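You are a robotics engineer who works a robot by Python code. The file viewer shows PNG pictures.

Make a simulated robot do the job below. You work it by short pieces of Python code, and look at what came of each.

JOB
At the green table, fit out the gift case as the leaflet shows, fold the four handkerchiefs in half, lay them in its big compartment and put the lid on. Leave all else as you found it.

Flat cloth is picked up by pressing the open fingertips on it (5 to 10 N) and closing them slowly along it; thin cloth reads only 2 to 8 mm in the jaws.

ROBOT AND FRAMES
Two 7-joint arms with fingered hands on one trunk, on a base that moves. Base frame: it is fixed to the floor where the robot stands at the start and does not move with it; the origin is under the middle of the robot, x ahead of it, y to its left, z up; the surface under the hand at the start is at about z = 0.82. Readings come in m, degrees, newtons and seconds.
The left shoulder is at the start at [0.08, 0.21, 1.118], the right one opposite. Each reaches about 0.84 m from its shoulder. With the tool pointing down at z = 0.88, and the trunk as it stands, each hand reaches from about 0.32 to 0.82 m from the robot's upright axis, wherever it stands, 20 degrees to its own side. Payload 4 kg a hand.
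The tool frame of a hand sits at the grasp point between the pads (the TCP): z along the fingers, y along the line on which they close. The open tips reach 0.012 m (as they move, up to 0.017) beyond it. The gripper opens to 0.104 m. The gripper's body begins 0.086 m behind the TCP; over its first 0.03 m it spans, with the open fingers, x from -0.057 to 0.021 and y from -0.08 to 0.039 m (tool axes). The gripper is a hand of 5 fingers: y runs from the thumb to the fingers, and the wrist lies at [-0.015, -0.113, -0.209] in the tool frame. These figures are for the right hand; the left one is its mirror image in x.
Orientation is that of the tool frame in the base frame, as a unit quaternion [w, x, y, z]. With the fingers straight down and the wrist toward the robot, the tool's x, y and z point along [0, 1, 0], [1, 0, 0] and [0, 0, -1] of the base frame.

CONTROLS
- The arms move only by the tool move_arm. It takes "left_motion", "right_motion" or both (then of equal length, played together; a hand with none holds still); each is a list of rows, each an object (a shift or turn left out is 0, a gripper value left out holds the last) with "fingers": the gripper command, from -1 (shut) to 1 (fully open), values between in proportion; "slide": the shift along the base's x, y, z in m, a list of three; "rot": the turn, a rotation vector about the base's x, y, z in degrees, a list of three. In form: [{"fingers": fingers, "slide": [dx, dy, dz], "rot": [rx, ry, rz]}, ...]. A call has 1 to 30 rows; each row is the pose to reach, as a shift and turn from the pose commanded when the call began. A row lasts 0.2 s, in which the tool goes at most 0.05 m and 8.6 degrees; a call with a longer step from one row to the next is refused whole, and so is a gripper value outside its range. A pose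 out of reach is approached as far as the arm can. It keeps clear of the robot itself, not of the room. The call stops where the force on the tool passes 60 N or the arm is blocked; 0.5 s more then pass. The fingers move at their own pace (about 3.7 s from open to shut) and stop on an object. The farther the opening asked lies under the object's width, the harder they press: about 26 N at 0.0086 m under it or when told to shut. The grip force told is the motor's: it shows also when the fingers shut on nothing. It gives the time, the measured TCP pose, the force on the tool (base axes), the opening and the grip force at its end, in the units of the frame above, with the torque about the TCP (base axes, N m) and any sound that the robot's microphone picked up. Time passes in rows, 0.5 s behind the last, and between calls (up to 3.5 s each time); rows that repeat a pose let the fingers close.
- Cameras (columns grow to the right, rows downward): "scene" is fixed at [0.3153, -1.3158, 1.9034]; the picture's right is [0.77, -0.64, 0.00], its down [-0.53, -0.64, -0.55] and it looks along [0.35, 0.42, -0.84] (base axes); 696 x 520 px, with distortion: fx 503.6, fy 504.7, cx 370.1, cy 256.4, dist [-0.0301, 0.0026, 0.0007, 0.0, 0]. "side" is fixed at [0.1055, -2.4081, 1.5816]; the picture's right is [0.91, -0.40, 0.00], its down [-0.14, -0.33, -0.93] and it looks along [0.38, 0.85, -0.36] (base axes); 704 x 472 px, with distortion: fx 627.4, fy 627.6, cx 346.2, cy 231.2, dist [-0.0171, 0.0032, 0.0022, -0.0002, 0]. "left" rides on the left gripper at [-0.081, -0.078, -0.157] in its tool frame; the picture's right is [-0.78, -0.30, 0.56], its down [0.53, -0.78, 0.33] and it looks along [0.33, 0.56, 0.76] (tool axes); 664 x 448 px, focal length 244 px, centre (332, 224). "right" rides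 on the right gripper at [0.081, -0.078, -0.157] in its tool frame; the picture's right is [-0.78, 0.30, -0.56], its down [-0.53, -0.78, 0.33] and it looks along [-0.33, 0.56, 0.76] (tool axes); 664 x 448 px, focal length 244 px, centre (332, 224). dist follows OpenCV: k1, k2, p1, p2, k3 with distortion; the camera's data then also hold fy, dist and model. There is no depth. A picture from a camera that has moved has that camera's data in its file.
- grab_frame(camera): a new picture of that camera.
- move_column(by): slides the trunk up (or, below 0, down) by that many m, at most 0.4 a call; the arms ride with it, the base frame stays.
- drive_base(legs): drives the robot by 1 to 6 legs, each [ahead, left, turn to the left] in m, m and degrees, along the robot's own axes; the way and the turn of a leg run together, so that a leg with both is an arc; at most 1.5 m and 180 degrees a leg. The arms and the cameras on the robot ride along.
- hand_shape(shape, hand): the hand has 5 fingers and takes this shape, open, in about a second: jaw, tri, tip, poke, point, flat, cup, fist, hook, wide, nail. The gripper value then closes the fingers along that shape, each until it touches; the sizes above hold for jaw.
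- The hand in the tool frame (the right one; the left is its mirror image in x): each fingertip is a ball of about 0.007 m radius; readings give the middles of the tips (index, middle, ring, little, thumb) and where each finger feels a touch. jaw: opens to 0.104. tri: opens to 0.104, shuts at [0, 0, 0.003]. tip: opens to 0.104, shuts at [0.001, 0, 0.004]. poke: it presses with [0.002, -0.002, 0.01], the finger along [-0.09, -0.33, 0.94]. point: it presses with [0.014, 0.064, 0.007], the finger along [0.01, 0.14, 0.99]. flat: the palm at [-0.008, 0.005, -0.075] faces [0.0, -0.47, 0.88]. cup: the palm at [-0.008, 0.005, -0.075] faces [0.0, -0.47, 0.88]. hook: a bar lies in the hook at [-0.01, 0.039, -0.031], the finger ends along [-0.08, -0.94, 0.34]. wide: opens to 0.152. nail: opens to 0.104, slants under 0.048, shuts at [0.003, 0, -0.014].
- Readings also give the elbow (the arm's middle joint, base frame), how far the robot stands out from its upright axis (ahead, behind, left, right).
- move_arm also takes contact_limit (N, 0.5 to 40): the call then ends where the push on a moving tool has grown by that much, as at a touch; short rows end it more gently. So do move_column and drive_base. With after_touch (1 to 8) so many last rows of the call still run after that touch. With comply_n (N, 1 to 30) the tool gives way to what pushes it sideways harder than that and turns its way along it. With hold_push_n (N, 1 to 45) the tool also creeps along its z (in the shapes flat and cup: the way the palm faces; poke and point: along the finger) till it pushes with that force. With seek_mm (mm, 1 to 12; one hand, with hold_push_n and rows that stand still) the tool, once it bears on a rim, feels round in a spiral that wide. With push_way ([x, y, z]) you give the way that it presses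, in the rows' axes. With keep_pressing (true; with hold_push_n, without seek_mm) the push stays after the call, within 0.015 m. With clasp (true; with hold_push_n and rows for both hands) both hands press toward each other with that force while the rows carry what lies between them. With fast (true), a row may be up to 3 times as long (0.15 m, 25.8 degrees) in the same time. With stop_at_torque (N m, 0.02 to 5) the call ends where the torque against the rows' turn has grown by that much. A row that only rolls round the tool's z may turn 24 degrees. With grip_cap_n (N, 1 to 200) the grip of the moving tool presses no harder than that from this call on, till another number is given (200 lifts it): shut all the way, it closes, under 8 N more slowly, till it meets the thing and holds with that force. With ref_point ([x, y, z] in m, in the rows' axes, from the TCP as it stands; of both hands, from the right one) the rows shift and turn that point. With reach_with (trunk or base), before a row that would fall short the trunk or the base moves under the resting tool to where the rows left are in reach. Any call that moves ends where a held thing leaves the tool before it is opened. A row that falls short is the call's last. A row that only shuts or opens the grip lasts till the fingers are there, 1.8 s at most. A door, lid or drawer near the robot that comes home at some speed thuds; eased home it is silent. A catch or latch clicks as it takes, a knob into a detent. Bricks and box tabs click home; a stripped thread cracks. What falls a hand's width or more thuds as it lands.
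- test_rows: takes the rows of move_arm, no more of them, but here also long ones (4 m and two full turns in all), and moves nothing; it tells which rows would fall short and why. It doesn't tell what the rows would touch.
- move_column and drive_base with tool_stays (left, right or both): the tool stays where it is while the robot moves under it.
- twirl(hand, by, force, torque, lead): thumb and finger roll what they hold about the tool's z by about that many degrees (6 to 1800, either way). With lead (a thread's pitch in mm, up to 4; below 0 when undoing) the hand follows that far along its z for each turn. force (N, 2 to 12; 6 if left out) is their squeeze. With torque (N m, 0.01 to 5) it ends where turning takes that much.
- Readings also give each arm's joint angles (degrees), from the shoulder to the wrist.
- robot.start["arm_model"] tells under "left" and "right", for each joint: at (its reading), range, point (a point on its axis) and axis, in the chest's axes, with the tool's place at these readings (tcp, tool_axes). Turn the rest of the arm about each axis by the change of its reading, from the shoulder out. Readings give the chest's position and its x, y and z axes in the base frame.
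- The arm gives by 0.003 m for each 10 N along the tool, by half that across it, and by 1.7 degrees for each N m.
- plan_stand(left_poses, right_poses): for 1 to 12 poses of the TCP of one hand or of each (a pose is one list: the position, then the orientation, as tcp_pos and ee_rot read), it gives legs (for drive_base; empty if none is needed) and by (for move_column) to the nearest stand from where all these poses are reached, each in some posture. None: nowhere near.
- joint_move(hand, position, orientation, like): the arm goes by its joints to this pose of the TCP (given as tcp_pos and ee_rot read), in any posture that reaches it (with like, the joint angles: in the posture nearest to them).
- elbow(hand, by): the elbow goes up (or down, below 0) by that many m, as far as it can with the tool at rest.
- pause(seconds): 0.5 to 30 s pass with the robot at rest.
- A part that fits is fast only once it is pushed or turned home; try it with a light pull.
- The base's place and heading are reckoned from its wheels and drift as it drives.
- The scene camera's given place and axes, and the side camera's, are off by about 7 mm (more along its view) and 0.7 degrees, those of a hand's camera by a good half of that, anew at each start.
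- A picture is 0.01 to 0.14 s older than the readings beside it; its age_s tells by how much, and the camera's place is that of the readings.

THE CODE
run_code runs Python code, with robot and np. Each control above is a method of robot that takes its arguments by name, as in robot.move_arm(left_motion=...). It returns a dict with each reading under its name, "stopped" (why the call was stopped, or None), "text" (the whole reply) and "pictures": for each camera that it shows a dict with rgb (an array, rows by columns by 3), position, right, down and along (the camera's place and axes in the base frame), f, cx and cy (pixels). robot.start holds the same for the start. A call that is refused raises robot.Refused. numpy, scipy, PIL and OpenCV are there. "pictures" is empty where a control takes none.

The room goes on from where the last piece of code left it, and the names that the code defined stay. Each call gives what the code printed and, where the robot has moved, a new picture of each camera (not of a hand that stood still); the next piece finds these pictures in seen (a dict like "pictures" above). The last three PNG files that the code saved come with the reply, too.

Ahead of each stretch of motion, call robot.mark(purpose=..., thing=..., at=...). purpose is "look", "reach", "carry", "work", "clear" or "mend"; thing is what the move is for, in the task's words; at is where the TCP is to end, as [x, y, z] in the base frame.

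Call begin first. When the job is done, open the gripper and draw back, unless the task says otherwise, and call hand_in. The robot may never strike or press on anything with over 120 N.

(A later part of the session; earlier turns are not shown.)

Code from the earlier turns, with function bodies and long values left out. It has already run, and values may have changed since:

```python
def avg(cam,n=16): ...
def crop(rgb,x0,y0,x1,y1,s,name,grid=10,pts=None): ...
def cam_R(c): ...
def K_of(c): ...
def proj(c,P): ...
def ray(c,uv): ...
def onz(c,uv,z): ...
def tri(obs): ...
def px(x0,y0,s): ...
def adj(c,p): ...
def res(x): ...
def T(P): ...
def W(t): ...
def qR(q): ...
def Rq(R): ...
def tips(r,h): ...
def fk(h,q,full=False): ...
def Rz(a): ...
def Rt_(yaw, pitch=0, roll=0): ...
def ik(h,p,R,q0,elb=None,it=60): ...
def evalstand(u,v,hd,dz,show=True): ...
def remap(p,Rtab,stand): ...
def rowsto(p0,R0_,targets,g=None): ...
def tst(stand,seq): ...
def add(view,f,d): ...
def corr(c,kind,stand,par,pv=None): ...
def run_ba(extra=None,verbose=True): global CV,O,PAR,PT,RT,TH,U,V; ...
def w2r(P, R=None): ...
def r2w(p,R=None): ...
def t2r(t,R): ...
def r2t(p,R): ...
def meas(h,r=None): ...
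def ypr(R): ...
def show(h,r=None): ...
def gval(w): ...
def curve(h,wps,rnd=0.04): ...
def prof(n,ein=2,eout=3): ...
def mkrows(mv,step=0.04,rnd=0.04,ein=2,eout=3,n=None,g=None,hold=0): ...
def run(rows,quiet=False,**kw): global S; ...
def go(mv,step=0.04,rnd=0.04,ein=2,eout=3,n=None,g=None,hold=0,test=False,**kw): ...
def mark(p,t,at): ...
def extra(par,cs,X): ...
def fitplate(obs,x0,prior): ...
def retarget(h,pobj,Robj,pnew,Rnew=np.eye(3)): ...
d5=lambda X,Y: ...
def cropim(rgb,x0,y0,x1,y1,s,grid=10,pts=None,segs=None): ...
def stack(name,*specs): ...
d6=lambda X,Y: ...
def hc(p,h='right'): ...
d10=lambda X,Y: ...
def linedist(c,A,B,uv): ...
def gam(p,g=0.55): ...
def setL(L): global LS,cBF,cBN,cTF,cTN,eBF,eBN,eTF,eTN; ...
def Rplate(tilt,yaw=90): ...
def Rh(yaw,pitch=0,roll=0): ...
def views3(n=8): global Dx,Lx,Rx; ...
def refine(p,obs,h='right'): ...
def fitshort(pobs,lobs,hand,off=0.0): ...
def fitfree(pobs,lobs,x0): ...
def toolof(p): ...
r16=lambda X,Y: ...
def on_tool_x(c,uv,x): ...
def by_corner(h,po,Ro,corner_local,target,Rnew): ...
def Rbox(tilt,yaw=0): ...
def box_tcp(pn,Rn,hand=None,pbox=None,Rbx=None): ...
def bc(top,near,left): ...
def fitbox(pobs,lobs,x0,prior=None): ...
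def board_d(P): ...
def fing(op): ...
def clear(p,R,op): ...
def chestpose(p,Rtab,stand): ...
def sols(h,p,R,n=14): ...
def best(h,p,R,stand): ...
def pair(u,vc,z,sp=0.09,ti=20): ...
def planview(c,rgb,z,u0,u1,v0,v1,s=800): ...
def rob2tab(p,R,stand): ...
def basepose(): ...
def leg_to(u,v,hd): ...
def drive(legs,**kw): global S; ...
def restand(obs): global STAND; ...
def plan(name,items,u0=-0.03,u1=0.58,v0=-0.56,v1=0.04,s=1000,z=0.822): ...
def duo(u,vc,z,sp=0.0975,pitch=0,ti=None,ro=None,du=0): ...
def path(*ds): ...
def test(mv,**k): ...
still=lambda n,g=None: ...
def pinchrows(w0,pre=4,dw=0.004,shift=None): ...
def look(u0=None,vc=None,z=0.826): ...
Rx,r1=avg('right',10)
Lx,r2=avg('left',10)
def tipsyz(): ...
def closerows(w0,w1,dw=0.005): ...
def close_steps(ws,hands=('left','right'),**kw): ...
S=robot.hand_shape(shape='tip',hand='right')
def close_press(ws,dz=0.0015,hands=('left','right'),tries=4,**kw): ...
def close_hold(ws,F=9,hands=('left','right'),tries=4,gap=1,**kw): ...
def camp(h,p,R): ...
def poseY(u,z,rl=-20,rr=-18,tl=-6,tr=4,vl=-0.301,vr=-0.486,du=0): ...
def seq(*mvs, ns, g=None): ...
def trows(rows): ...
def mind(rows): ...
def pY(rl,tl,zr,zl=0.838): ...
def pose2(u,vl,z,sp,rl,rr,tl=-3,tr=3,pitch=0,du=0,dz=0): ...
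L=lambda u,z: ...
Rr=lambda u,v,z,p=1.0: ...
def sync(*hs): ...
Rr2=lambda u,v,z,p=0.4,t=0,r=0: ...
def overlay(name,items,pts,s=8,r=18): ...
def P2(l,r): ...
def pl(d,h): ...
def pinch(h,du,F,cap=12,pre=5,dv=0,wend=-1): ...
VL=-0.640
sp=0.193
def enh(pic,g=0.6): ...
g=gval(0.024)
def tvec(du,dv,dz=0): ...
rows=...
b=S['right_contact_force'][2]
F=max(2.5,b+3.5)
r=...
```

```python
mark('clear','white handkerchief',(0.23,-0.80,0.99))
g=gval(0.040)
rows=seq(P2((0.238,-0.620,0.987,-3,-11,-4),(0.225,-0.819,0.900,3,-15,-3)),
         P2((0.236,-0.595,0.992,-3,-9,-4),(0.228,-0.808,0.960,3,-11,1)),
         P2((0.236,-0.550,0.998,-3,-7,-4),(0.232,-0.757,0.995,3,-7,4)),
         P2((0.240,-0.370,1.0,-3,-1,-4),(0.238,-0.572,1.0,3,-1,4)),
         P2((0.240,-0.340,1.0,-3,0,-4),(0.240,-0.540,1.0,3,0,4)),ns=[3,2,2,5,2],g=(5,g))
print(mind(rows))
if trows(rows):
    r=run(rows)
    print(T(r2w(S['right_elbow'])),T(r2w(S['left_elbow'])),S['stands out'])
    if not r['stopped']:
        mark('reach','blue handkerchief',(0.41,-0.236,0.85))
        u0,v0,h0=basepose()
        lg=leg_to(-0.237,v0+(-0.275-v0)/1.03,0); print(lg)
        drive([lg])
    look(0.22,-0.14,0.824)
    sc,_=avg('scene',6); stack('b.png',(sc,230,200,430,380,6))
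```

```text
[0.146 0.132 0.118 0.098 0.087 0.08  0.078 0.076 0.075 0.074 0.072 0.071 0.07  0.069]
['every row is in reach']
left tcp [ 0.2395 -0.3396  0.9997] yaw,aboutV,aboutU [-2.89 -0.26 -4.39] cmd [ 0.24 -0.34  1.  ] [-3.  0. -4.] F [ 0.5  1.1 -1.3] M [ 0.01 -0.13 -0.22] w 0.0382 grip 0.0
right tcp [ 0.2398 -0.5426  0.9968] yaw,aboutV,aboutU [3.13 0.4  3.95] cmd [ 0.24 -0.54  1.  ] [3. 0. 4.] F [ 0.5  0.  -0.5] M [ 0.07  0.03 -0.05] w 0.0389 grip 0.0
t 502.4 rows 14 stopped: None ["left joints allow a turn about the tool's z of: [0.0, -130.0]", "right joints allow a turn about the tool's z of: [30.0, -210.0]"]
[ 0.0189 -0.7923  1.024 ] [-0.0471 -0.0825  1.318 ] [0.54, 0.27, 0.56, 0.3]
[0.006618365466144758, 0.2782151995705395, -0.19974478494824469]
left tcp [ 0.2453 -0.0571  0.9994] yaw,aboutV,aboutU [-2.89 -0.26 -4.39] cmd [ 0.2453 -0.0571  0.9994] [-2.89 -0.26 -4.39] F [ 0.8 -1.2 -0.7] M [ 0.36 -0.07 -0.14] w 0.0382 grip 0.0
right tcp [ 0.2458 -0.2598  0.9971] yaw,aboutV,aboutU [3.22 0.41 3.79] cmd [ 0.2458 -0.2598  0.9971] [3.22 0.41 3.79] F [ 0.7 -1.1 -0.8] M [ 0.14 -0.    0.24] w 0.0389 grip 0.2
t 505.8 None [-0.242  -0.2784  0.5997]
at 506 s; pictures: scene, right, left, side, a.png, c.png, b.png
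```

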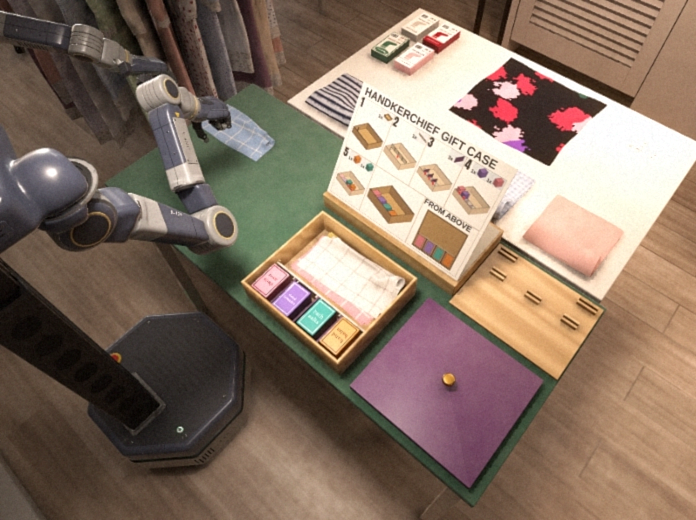

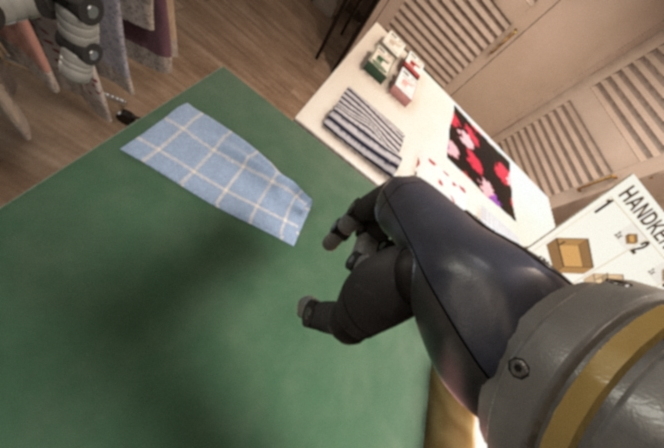

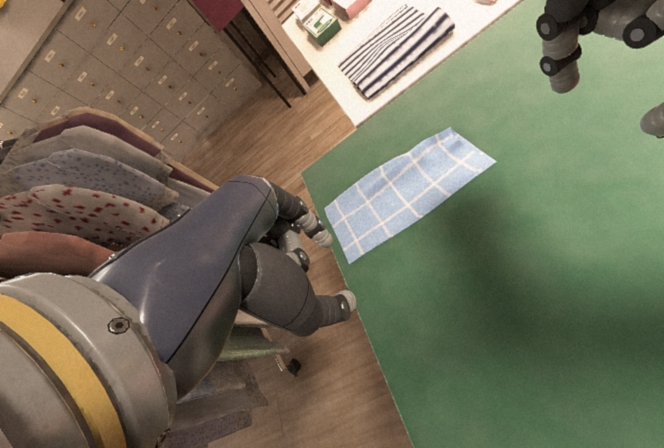

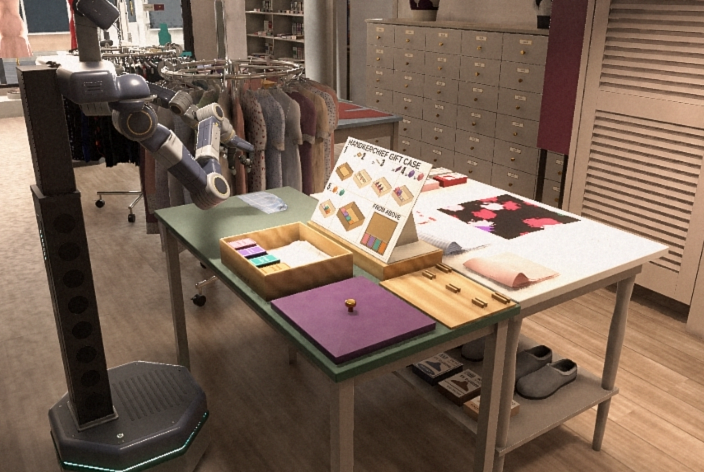

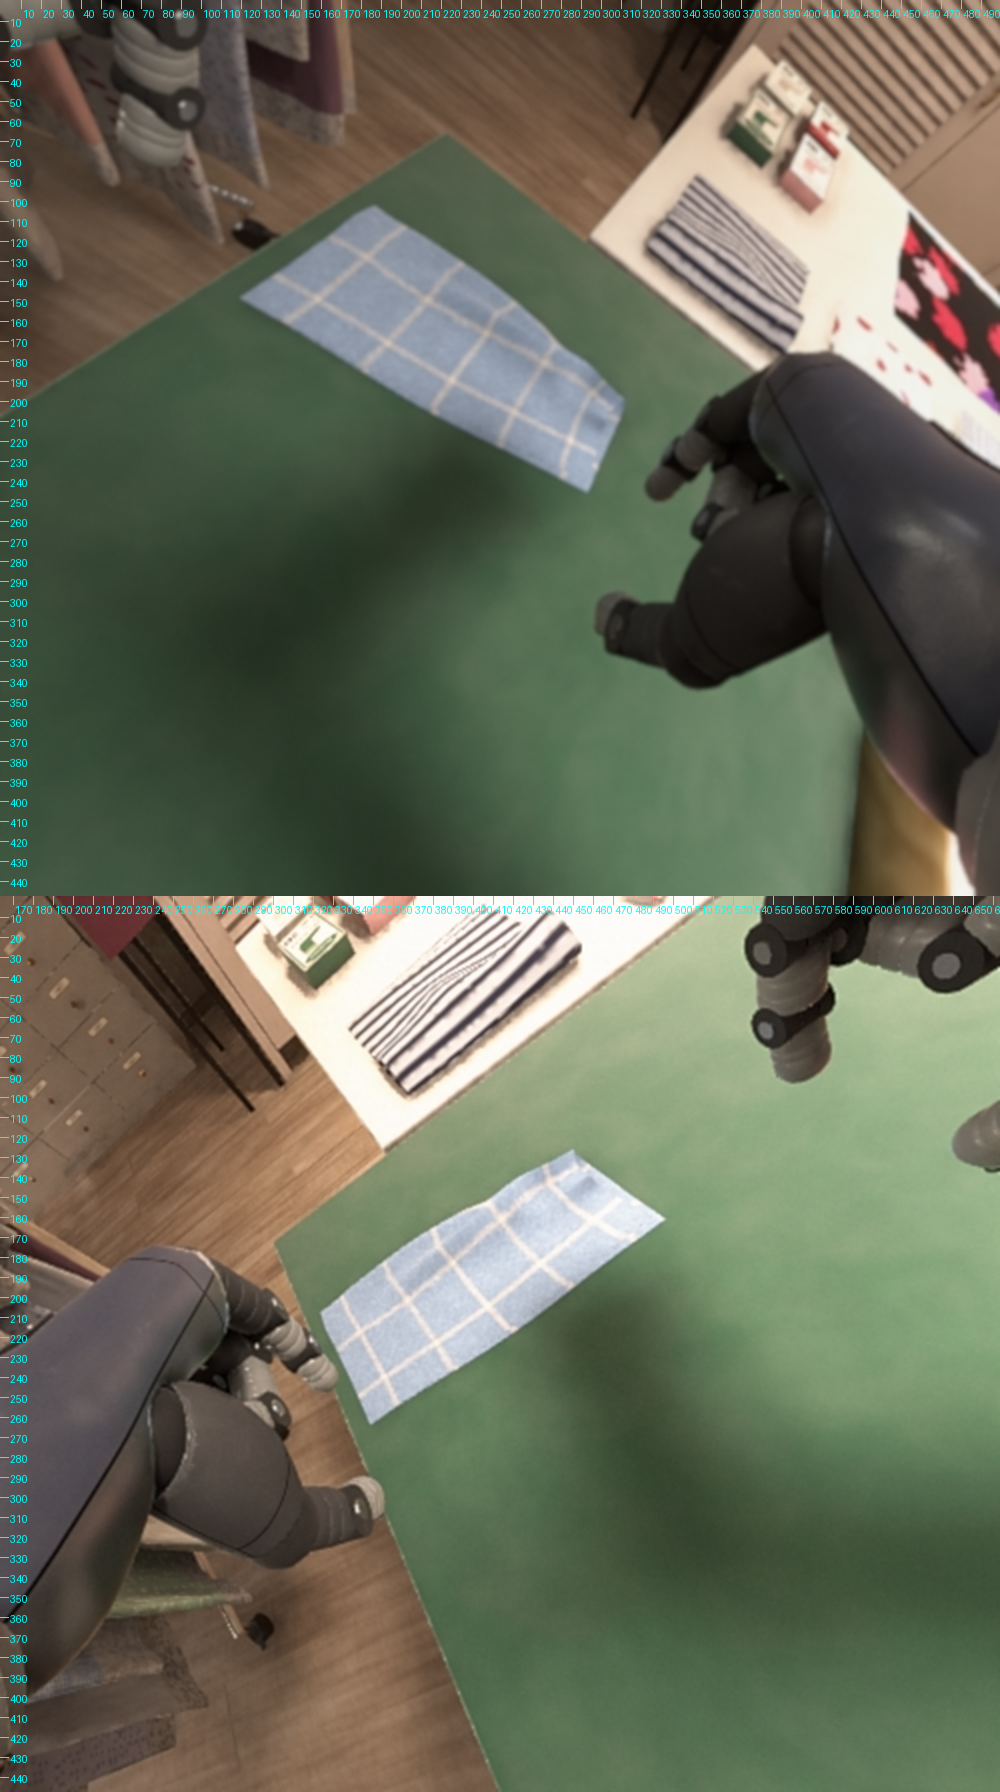

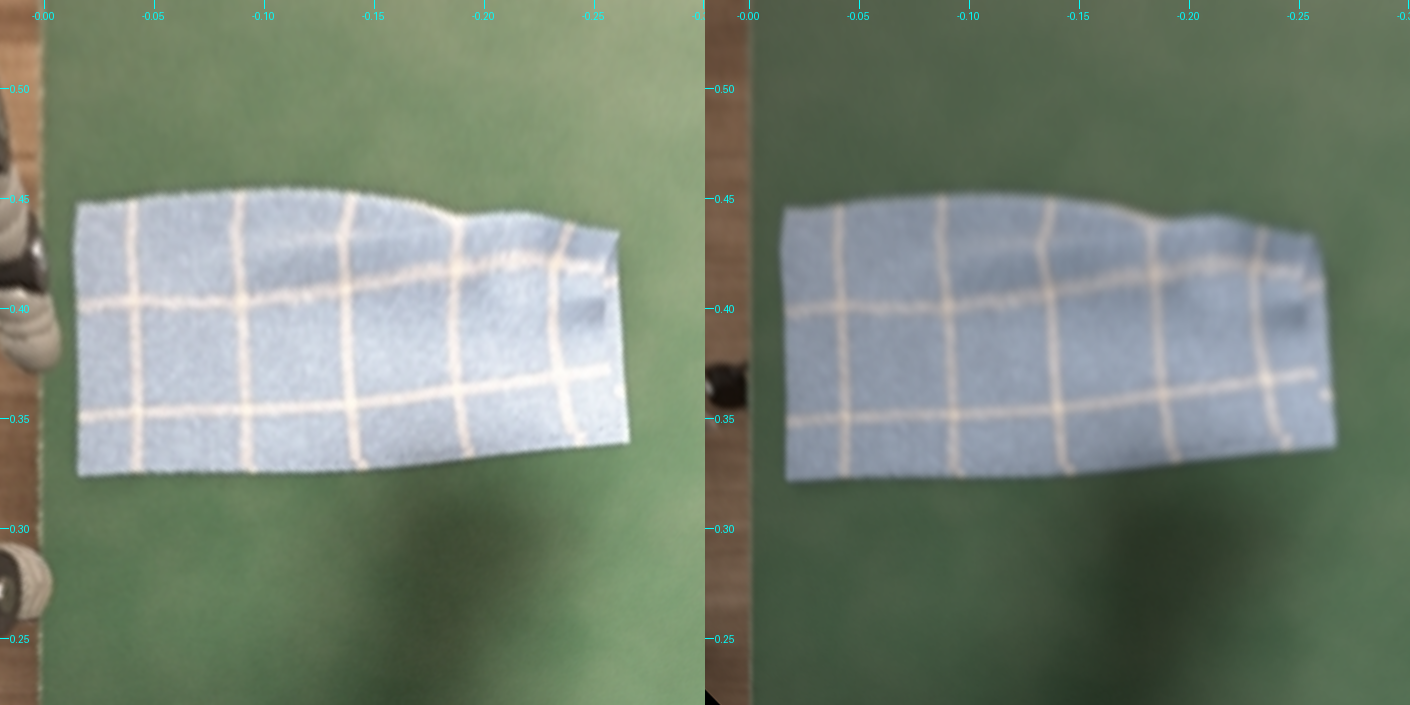

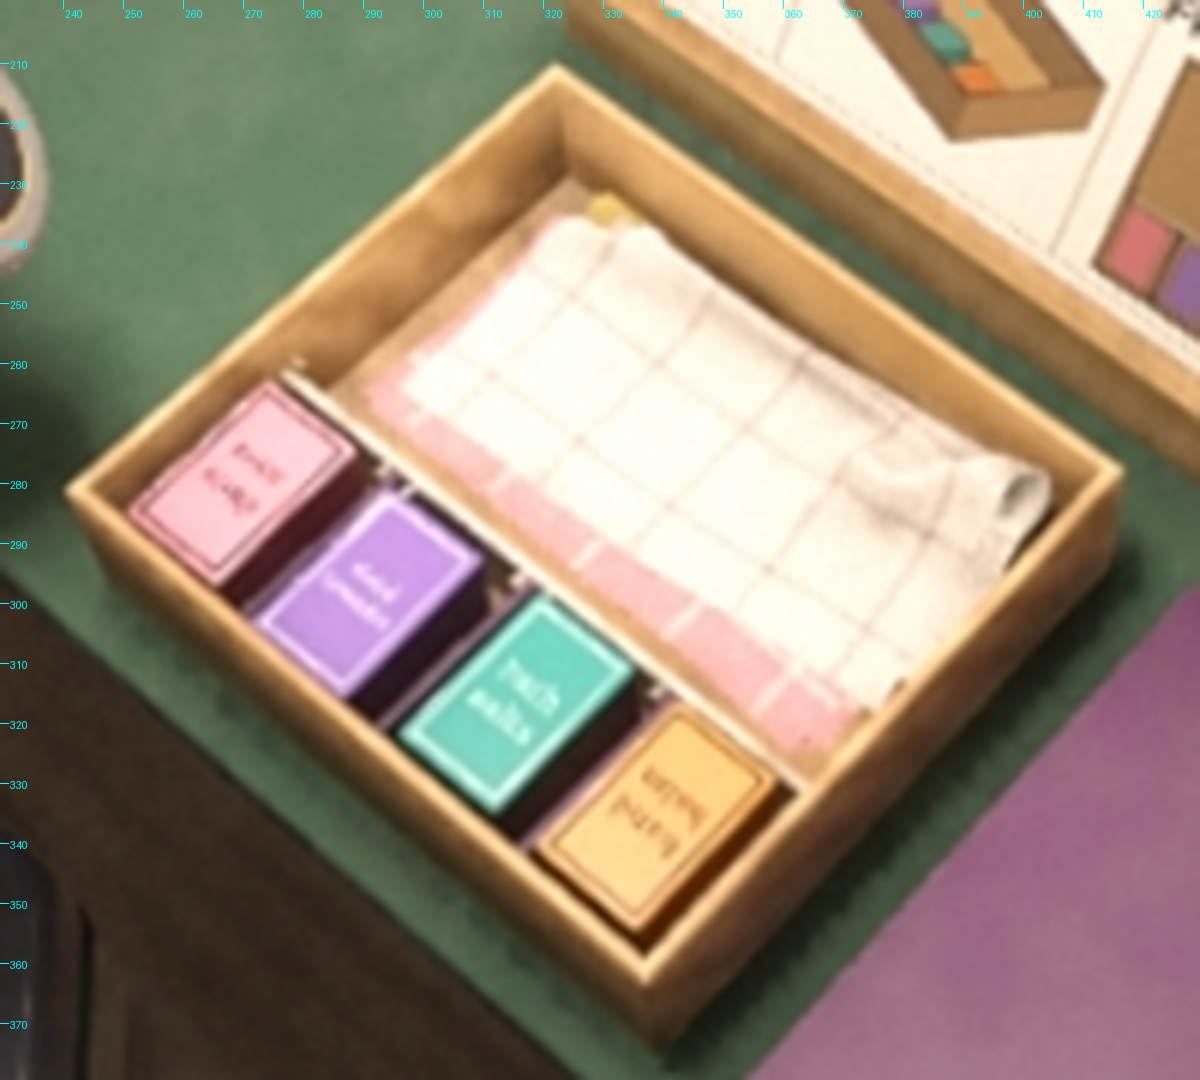

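```python
sc,_=avg('scene',12); sd,_=avg('side',12)
stack('a.png',(sc,235,115,285,165,22))
stack('b.png',(sd,250,185,300,220,24))
stack('c.png',(Rx,240,150,330,250,7),(Lx,390,110,510,190,6))
print(trows(mkrows(path(P2((0.437,-0.041,0.834,-3,0,-4),(0.435,-0.236,0.834,3,0,4))))))
```

```text
['every row is in reach']
True
at 506 s; pictures: scene, side, a.png, b.png, c.png
```

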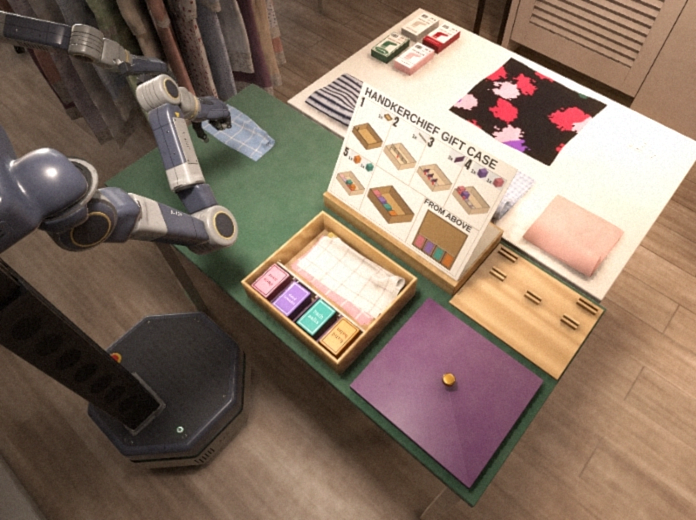

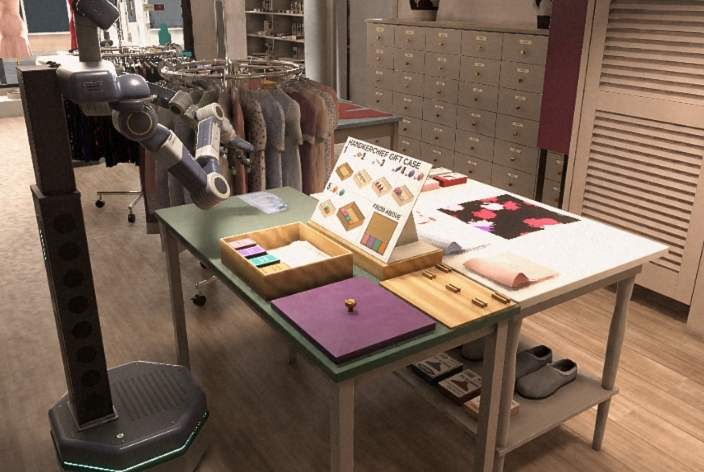

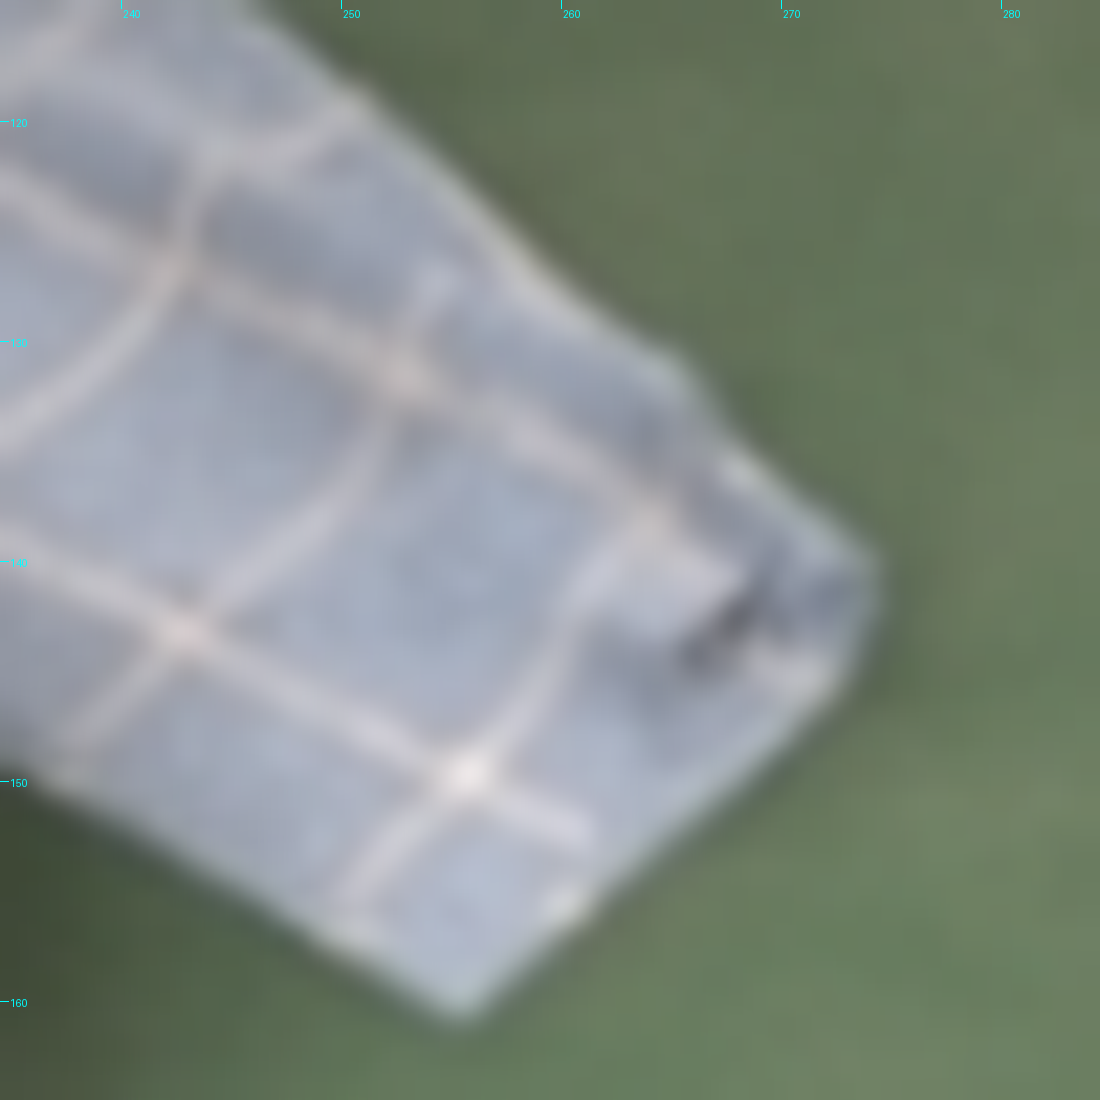

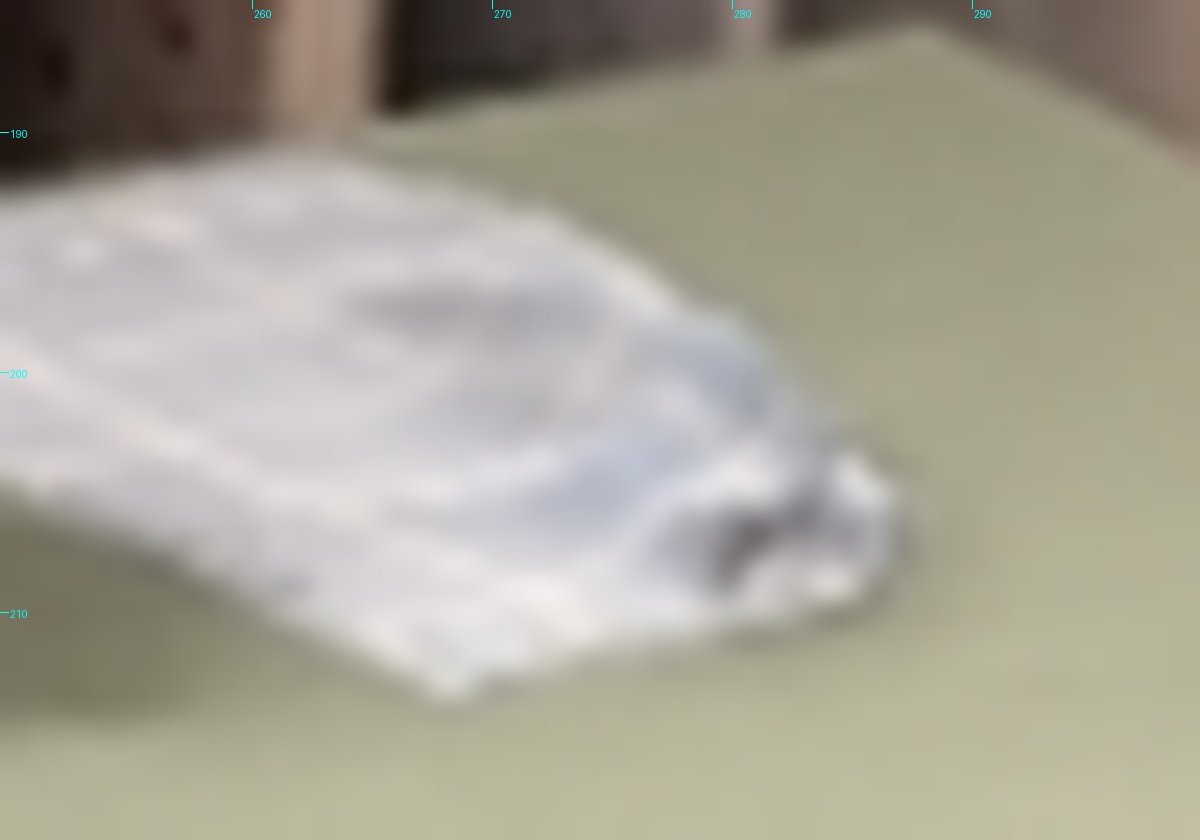

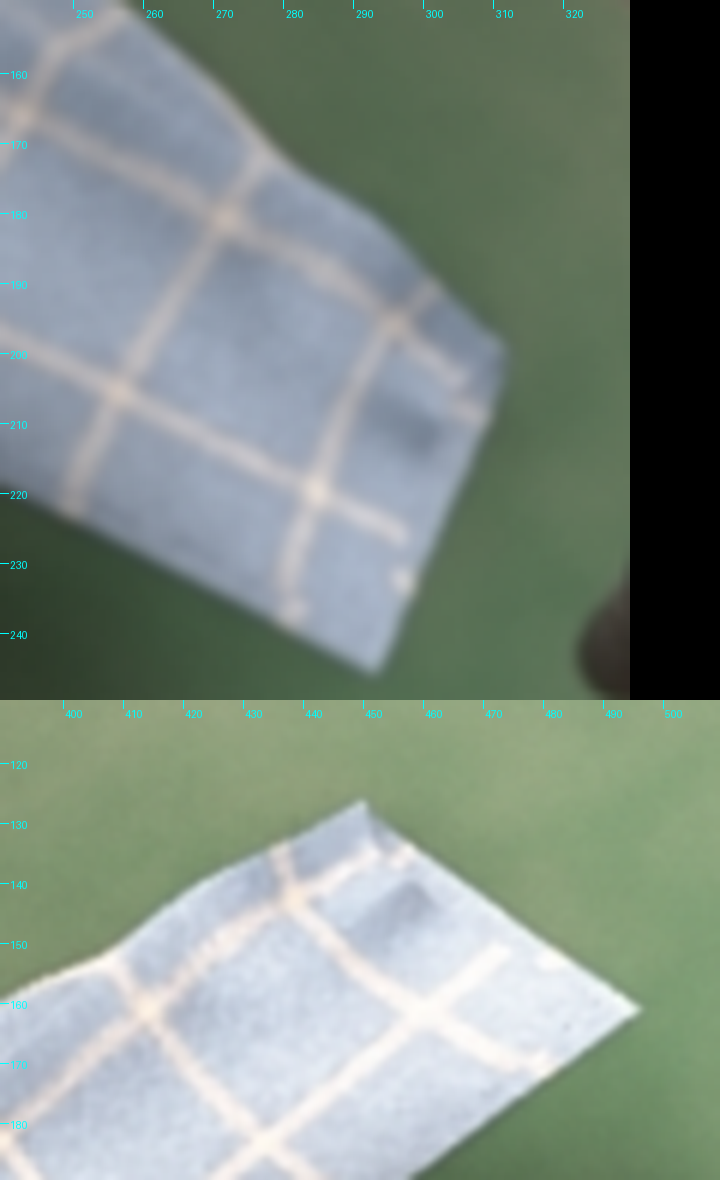

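```python
wp=[P2((0.40,-0.043,0.915,-3,0,-4),(0.395,-0.240,0.915,3,0,4)),P2((0.436,-0.041,0.875,-3,0,-4),(0.430,-0.236,0.875,3,0,4)),P2((0.438,-0.041,0.843,-3,0,-4),(0.4315,-0.236,0.843,3,0,4))]
rows=mkrows(path(*wp),step=0.035,rnd=0.03,eout=5)
print(mind(rows))
if trows(rows):
    r=run(rows); tipsyz()
    print(T(r2w(S['right_elbow'])),T(r2w(S['left_elbow'])))
    look(0.24,-0.14,0.826)
```

```text
[0.072 0.071 0.069 0.068 0.067 0.066 0.065 0.064 0.064 0.064 0.064]
['every row is in reach']
left tcp [ 0.4382 -0.042   0.843 ] yaw,aboutV,aboutU [-2.97 -0.12 -3.9 ] cmd [ 0.438 -0.041  0.843] [-3.  0. -4.] F [ 0.1  0.5 -0.7] M [ 0.19 -0.11 -0.27] w 0.0382 grip 0.1
right tcp [ 0.4316 -0.2377  0.8429] yaw,aboutV,aboutU [ 2.79 -0.03  4.31] cmd [ 0.4315 -0.236   0.843 ] [3. 0. 4.] F [ 0.9 -0.8  0. ] M [-0.04  0.18  0.15] w 0.0389 grip 0.2
t 508.6 rows 11 stopped: None ["left joints allow a turn about the tool's z of: [0.0, -80.0]", "right joints allow a turn about the tool's z of: [30.0, -50.0]"]
L [[0.0004, 0.027, 0.0041], [0.009, -0.0045, -0.0469], [0.0005, -0.0277, 0.0035]] R [[0.0001, 0.0267, 0.004], [-0.0081, -0.0036, -0.0465], [-0.0006, -0.0278, 0.0029]]
[ 0.0776 -0.4563  1.073 ] [0.0718 0.1013 1.177 ]
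at 509 s; pictures: scene, right, left, side, a.png, c.png
```

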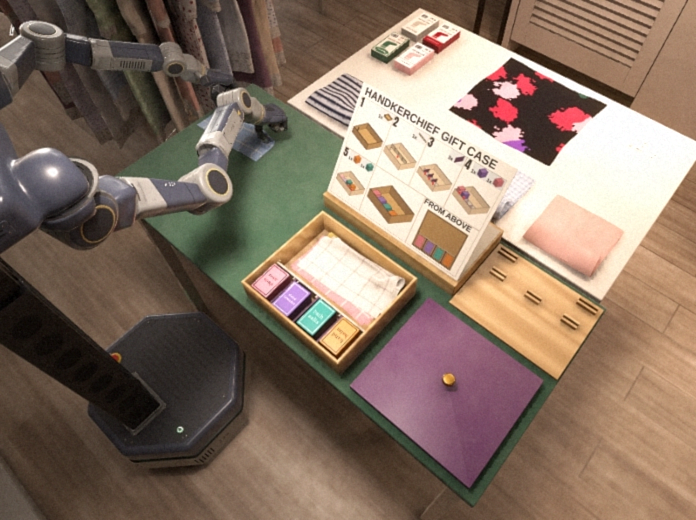

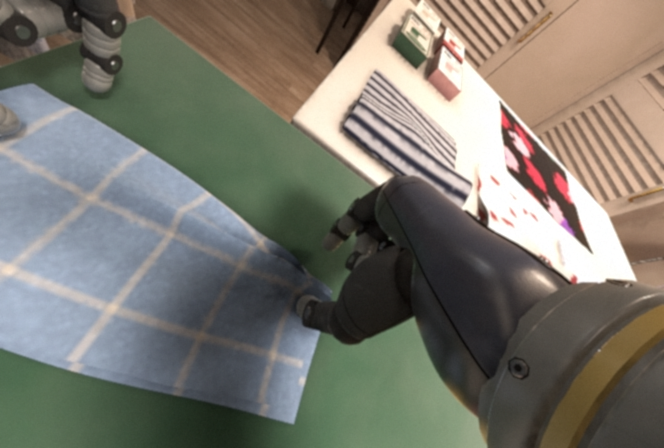

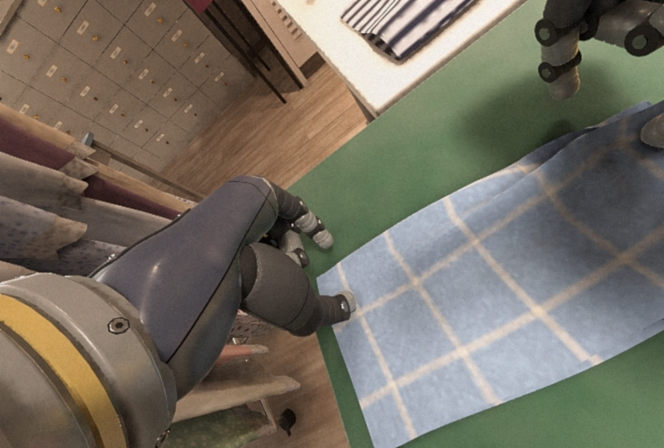

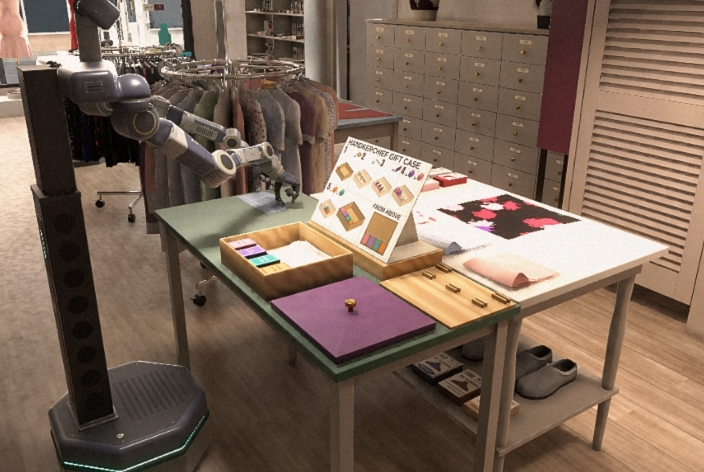

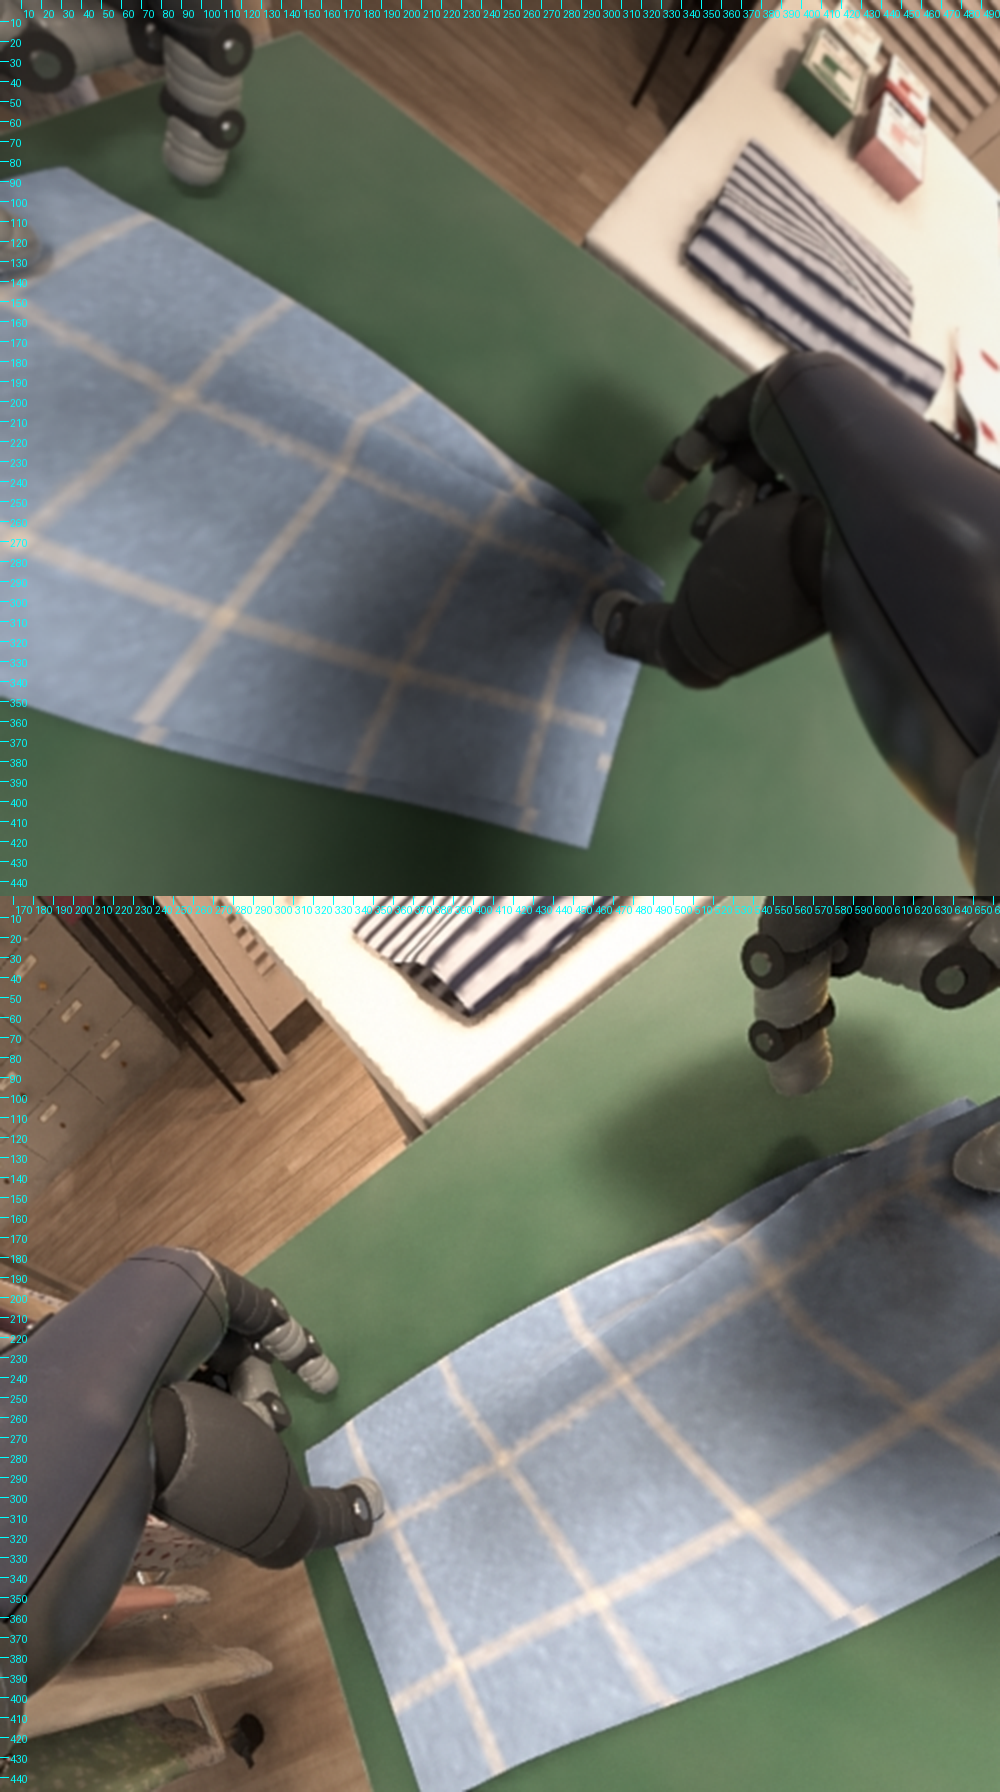

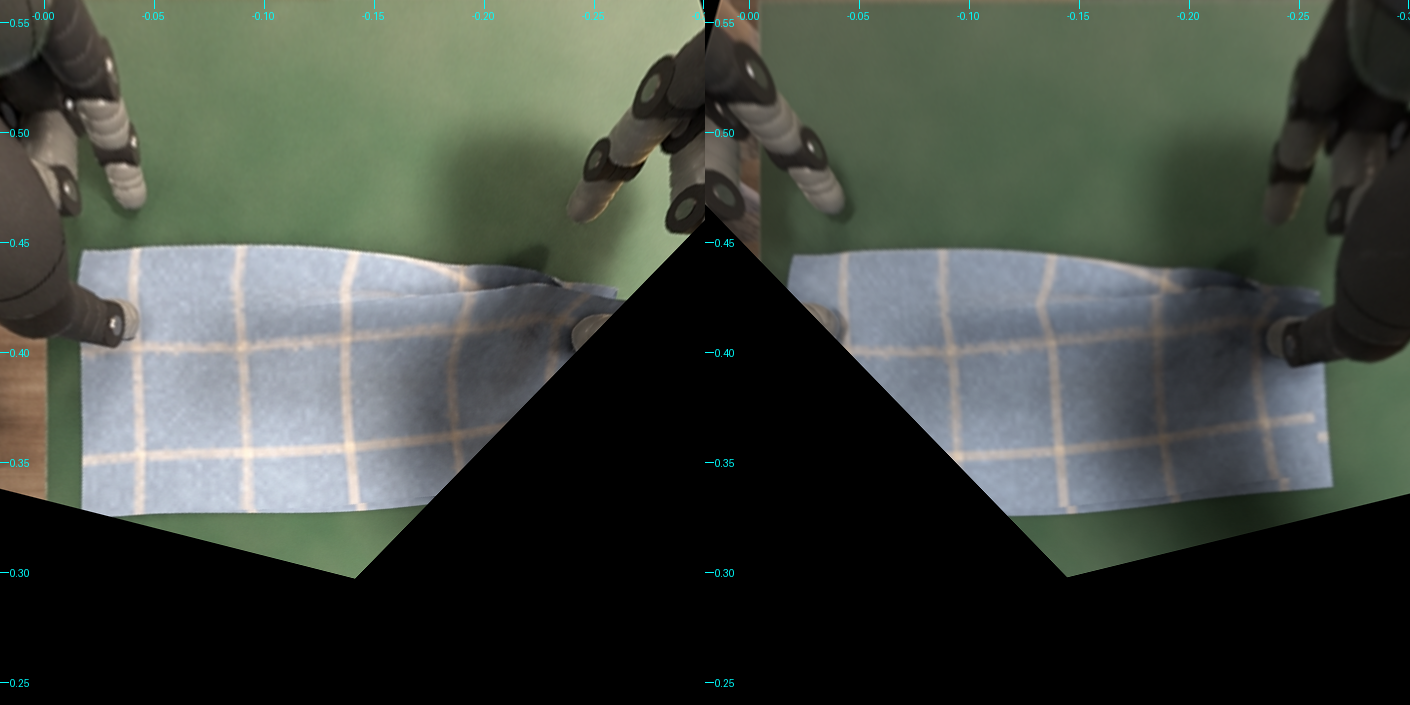

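```python
rows=mkrows(path(P2((0.438,-0.042,0.835,-3,0,-4),(0.4325,-0.2335,0.838,3,0,4))),step=0.005,ein=1,eout=1)
r=run(rows)
mark('work','blue handkerchief',(0.425,-0.042,0.833))
r=pinch('left',-0.012,6.0)
look(0.24,-0.14,0.826)
```

```text
left tcp [ 0.4379 -0.0429  0.836 ] yaw,aboutV,aboutU [-3.06 -0.04 -3.98] cmd [ 0.438 -0.042  0.835] [-3.  0. -4.] F [-0.  -0.2 -1.9] M [ 0.23 -0.2  -0.14] w 0.0382 grip 0.2
right tcp [ 0.433  -0.2344  0.8375] yaw,aboutV,aboutU [ 2.79 -0.03  4.31] cmd [ 0.4325 -0.2335  0.838 ] [3. 0. 4.] F [ 1.1 -1.3  0.1] M [0.05 0.17 0.15] w 0.0389 grip 0.1
t 509.5 rows 2 stopped: None ["left joints allow a turn about the tool's z of: [0.0, -80.0]", "right joints allow a turn about the tool's z of: [30.0, -50.0]"]
left tcp [ 0.4268 -0.0439  0.832 ] yaw,aboutV,aboutU [-3.05 -0.36 -3.99] cmd [ 0.4268 -0.0439  0.832 ] [-3.05 -0.36 -3.99] F [ 0.2 -0.7  3.8] M [ 0.15 -0.09 -0.17] w 0.0027 grip 12.4
t 513.4 rows 13 stopped: None ["left joints allow a turn about the tool's z of: [0.0, -80.0]"]
L [[-0.0025, 0.0035, 0.0034], [0.0086, -0.0028, -0.0537], [0.0014, -0.0051, 0.002]] R [[0.0001, 0.0267, 0.004], [-0.0081, -0.0036, -0.0465], [-0.0006, -0.0278, 0.0029]]
at 513 s; pictures: scene, right, left, side, a.png, c.png
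```

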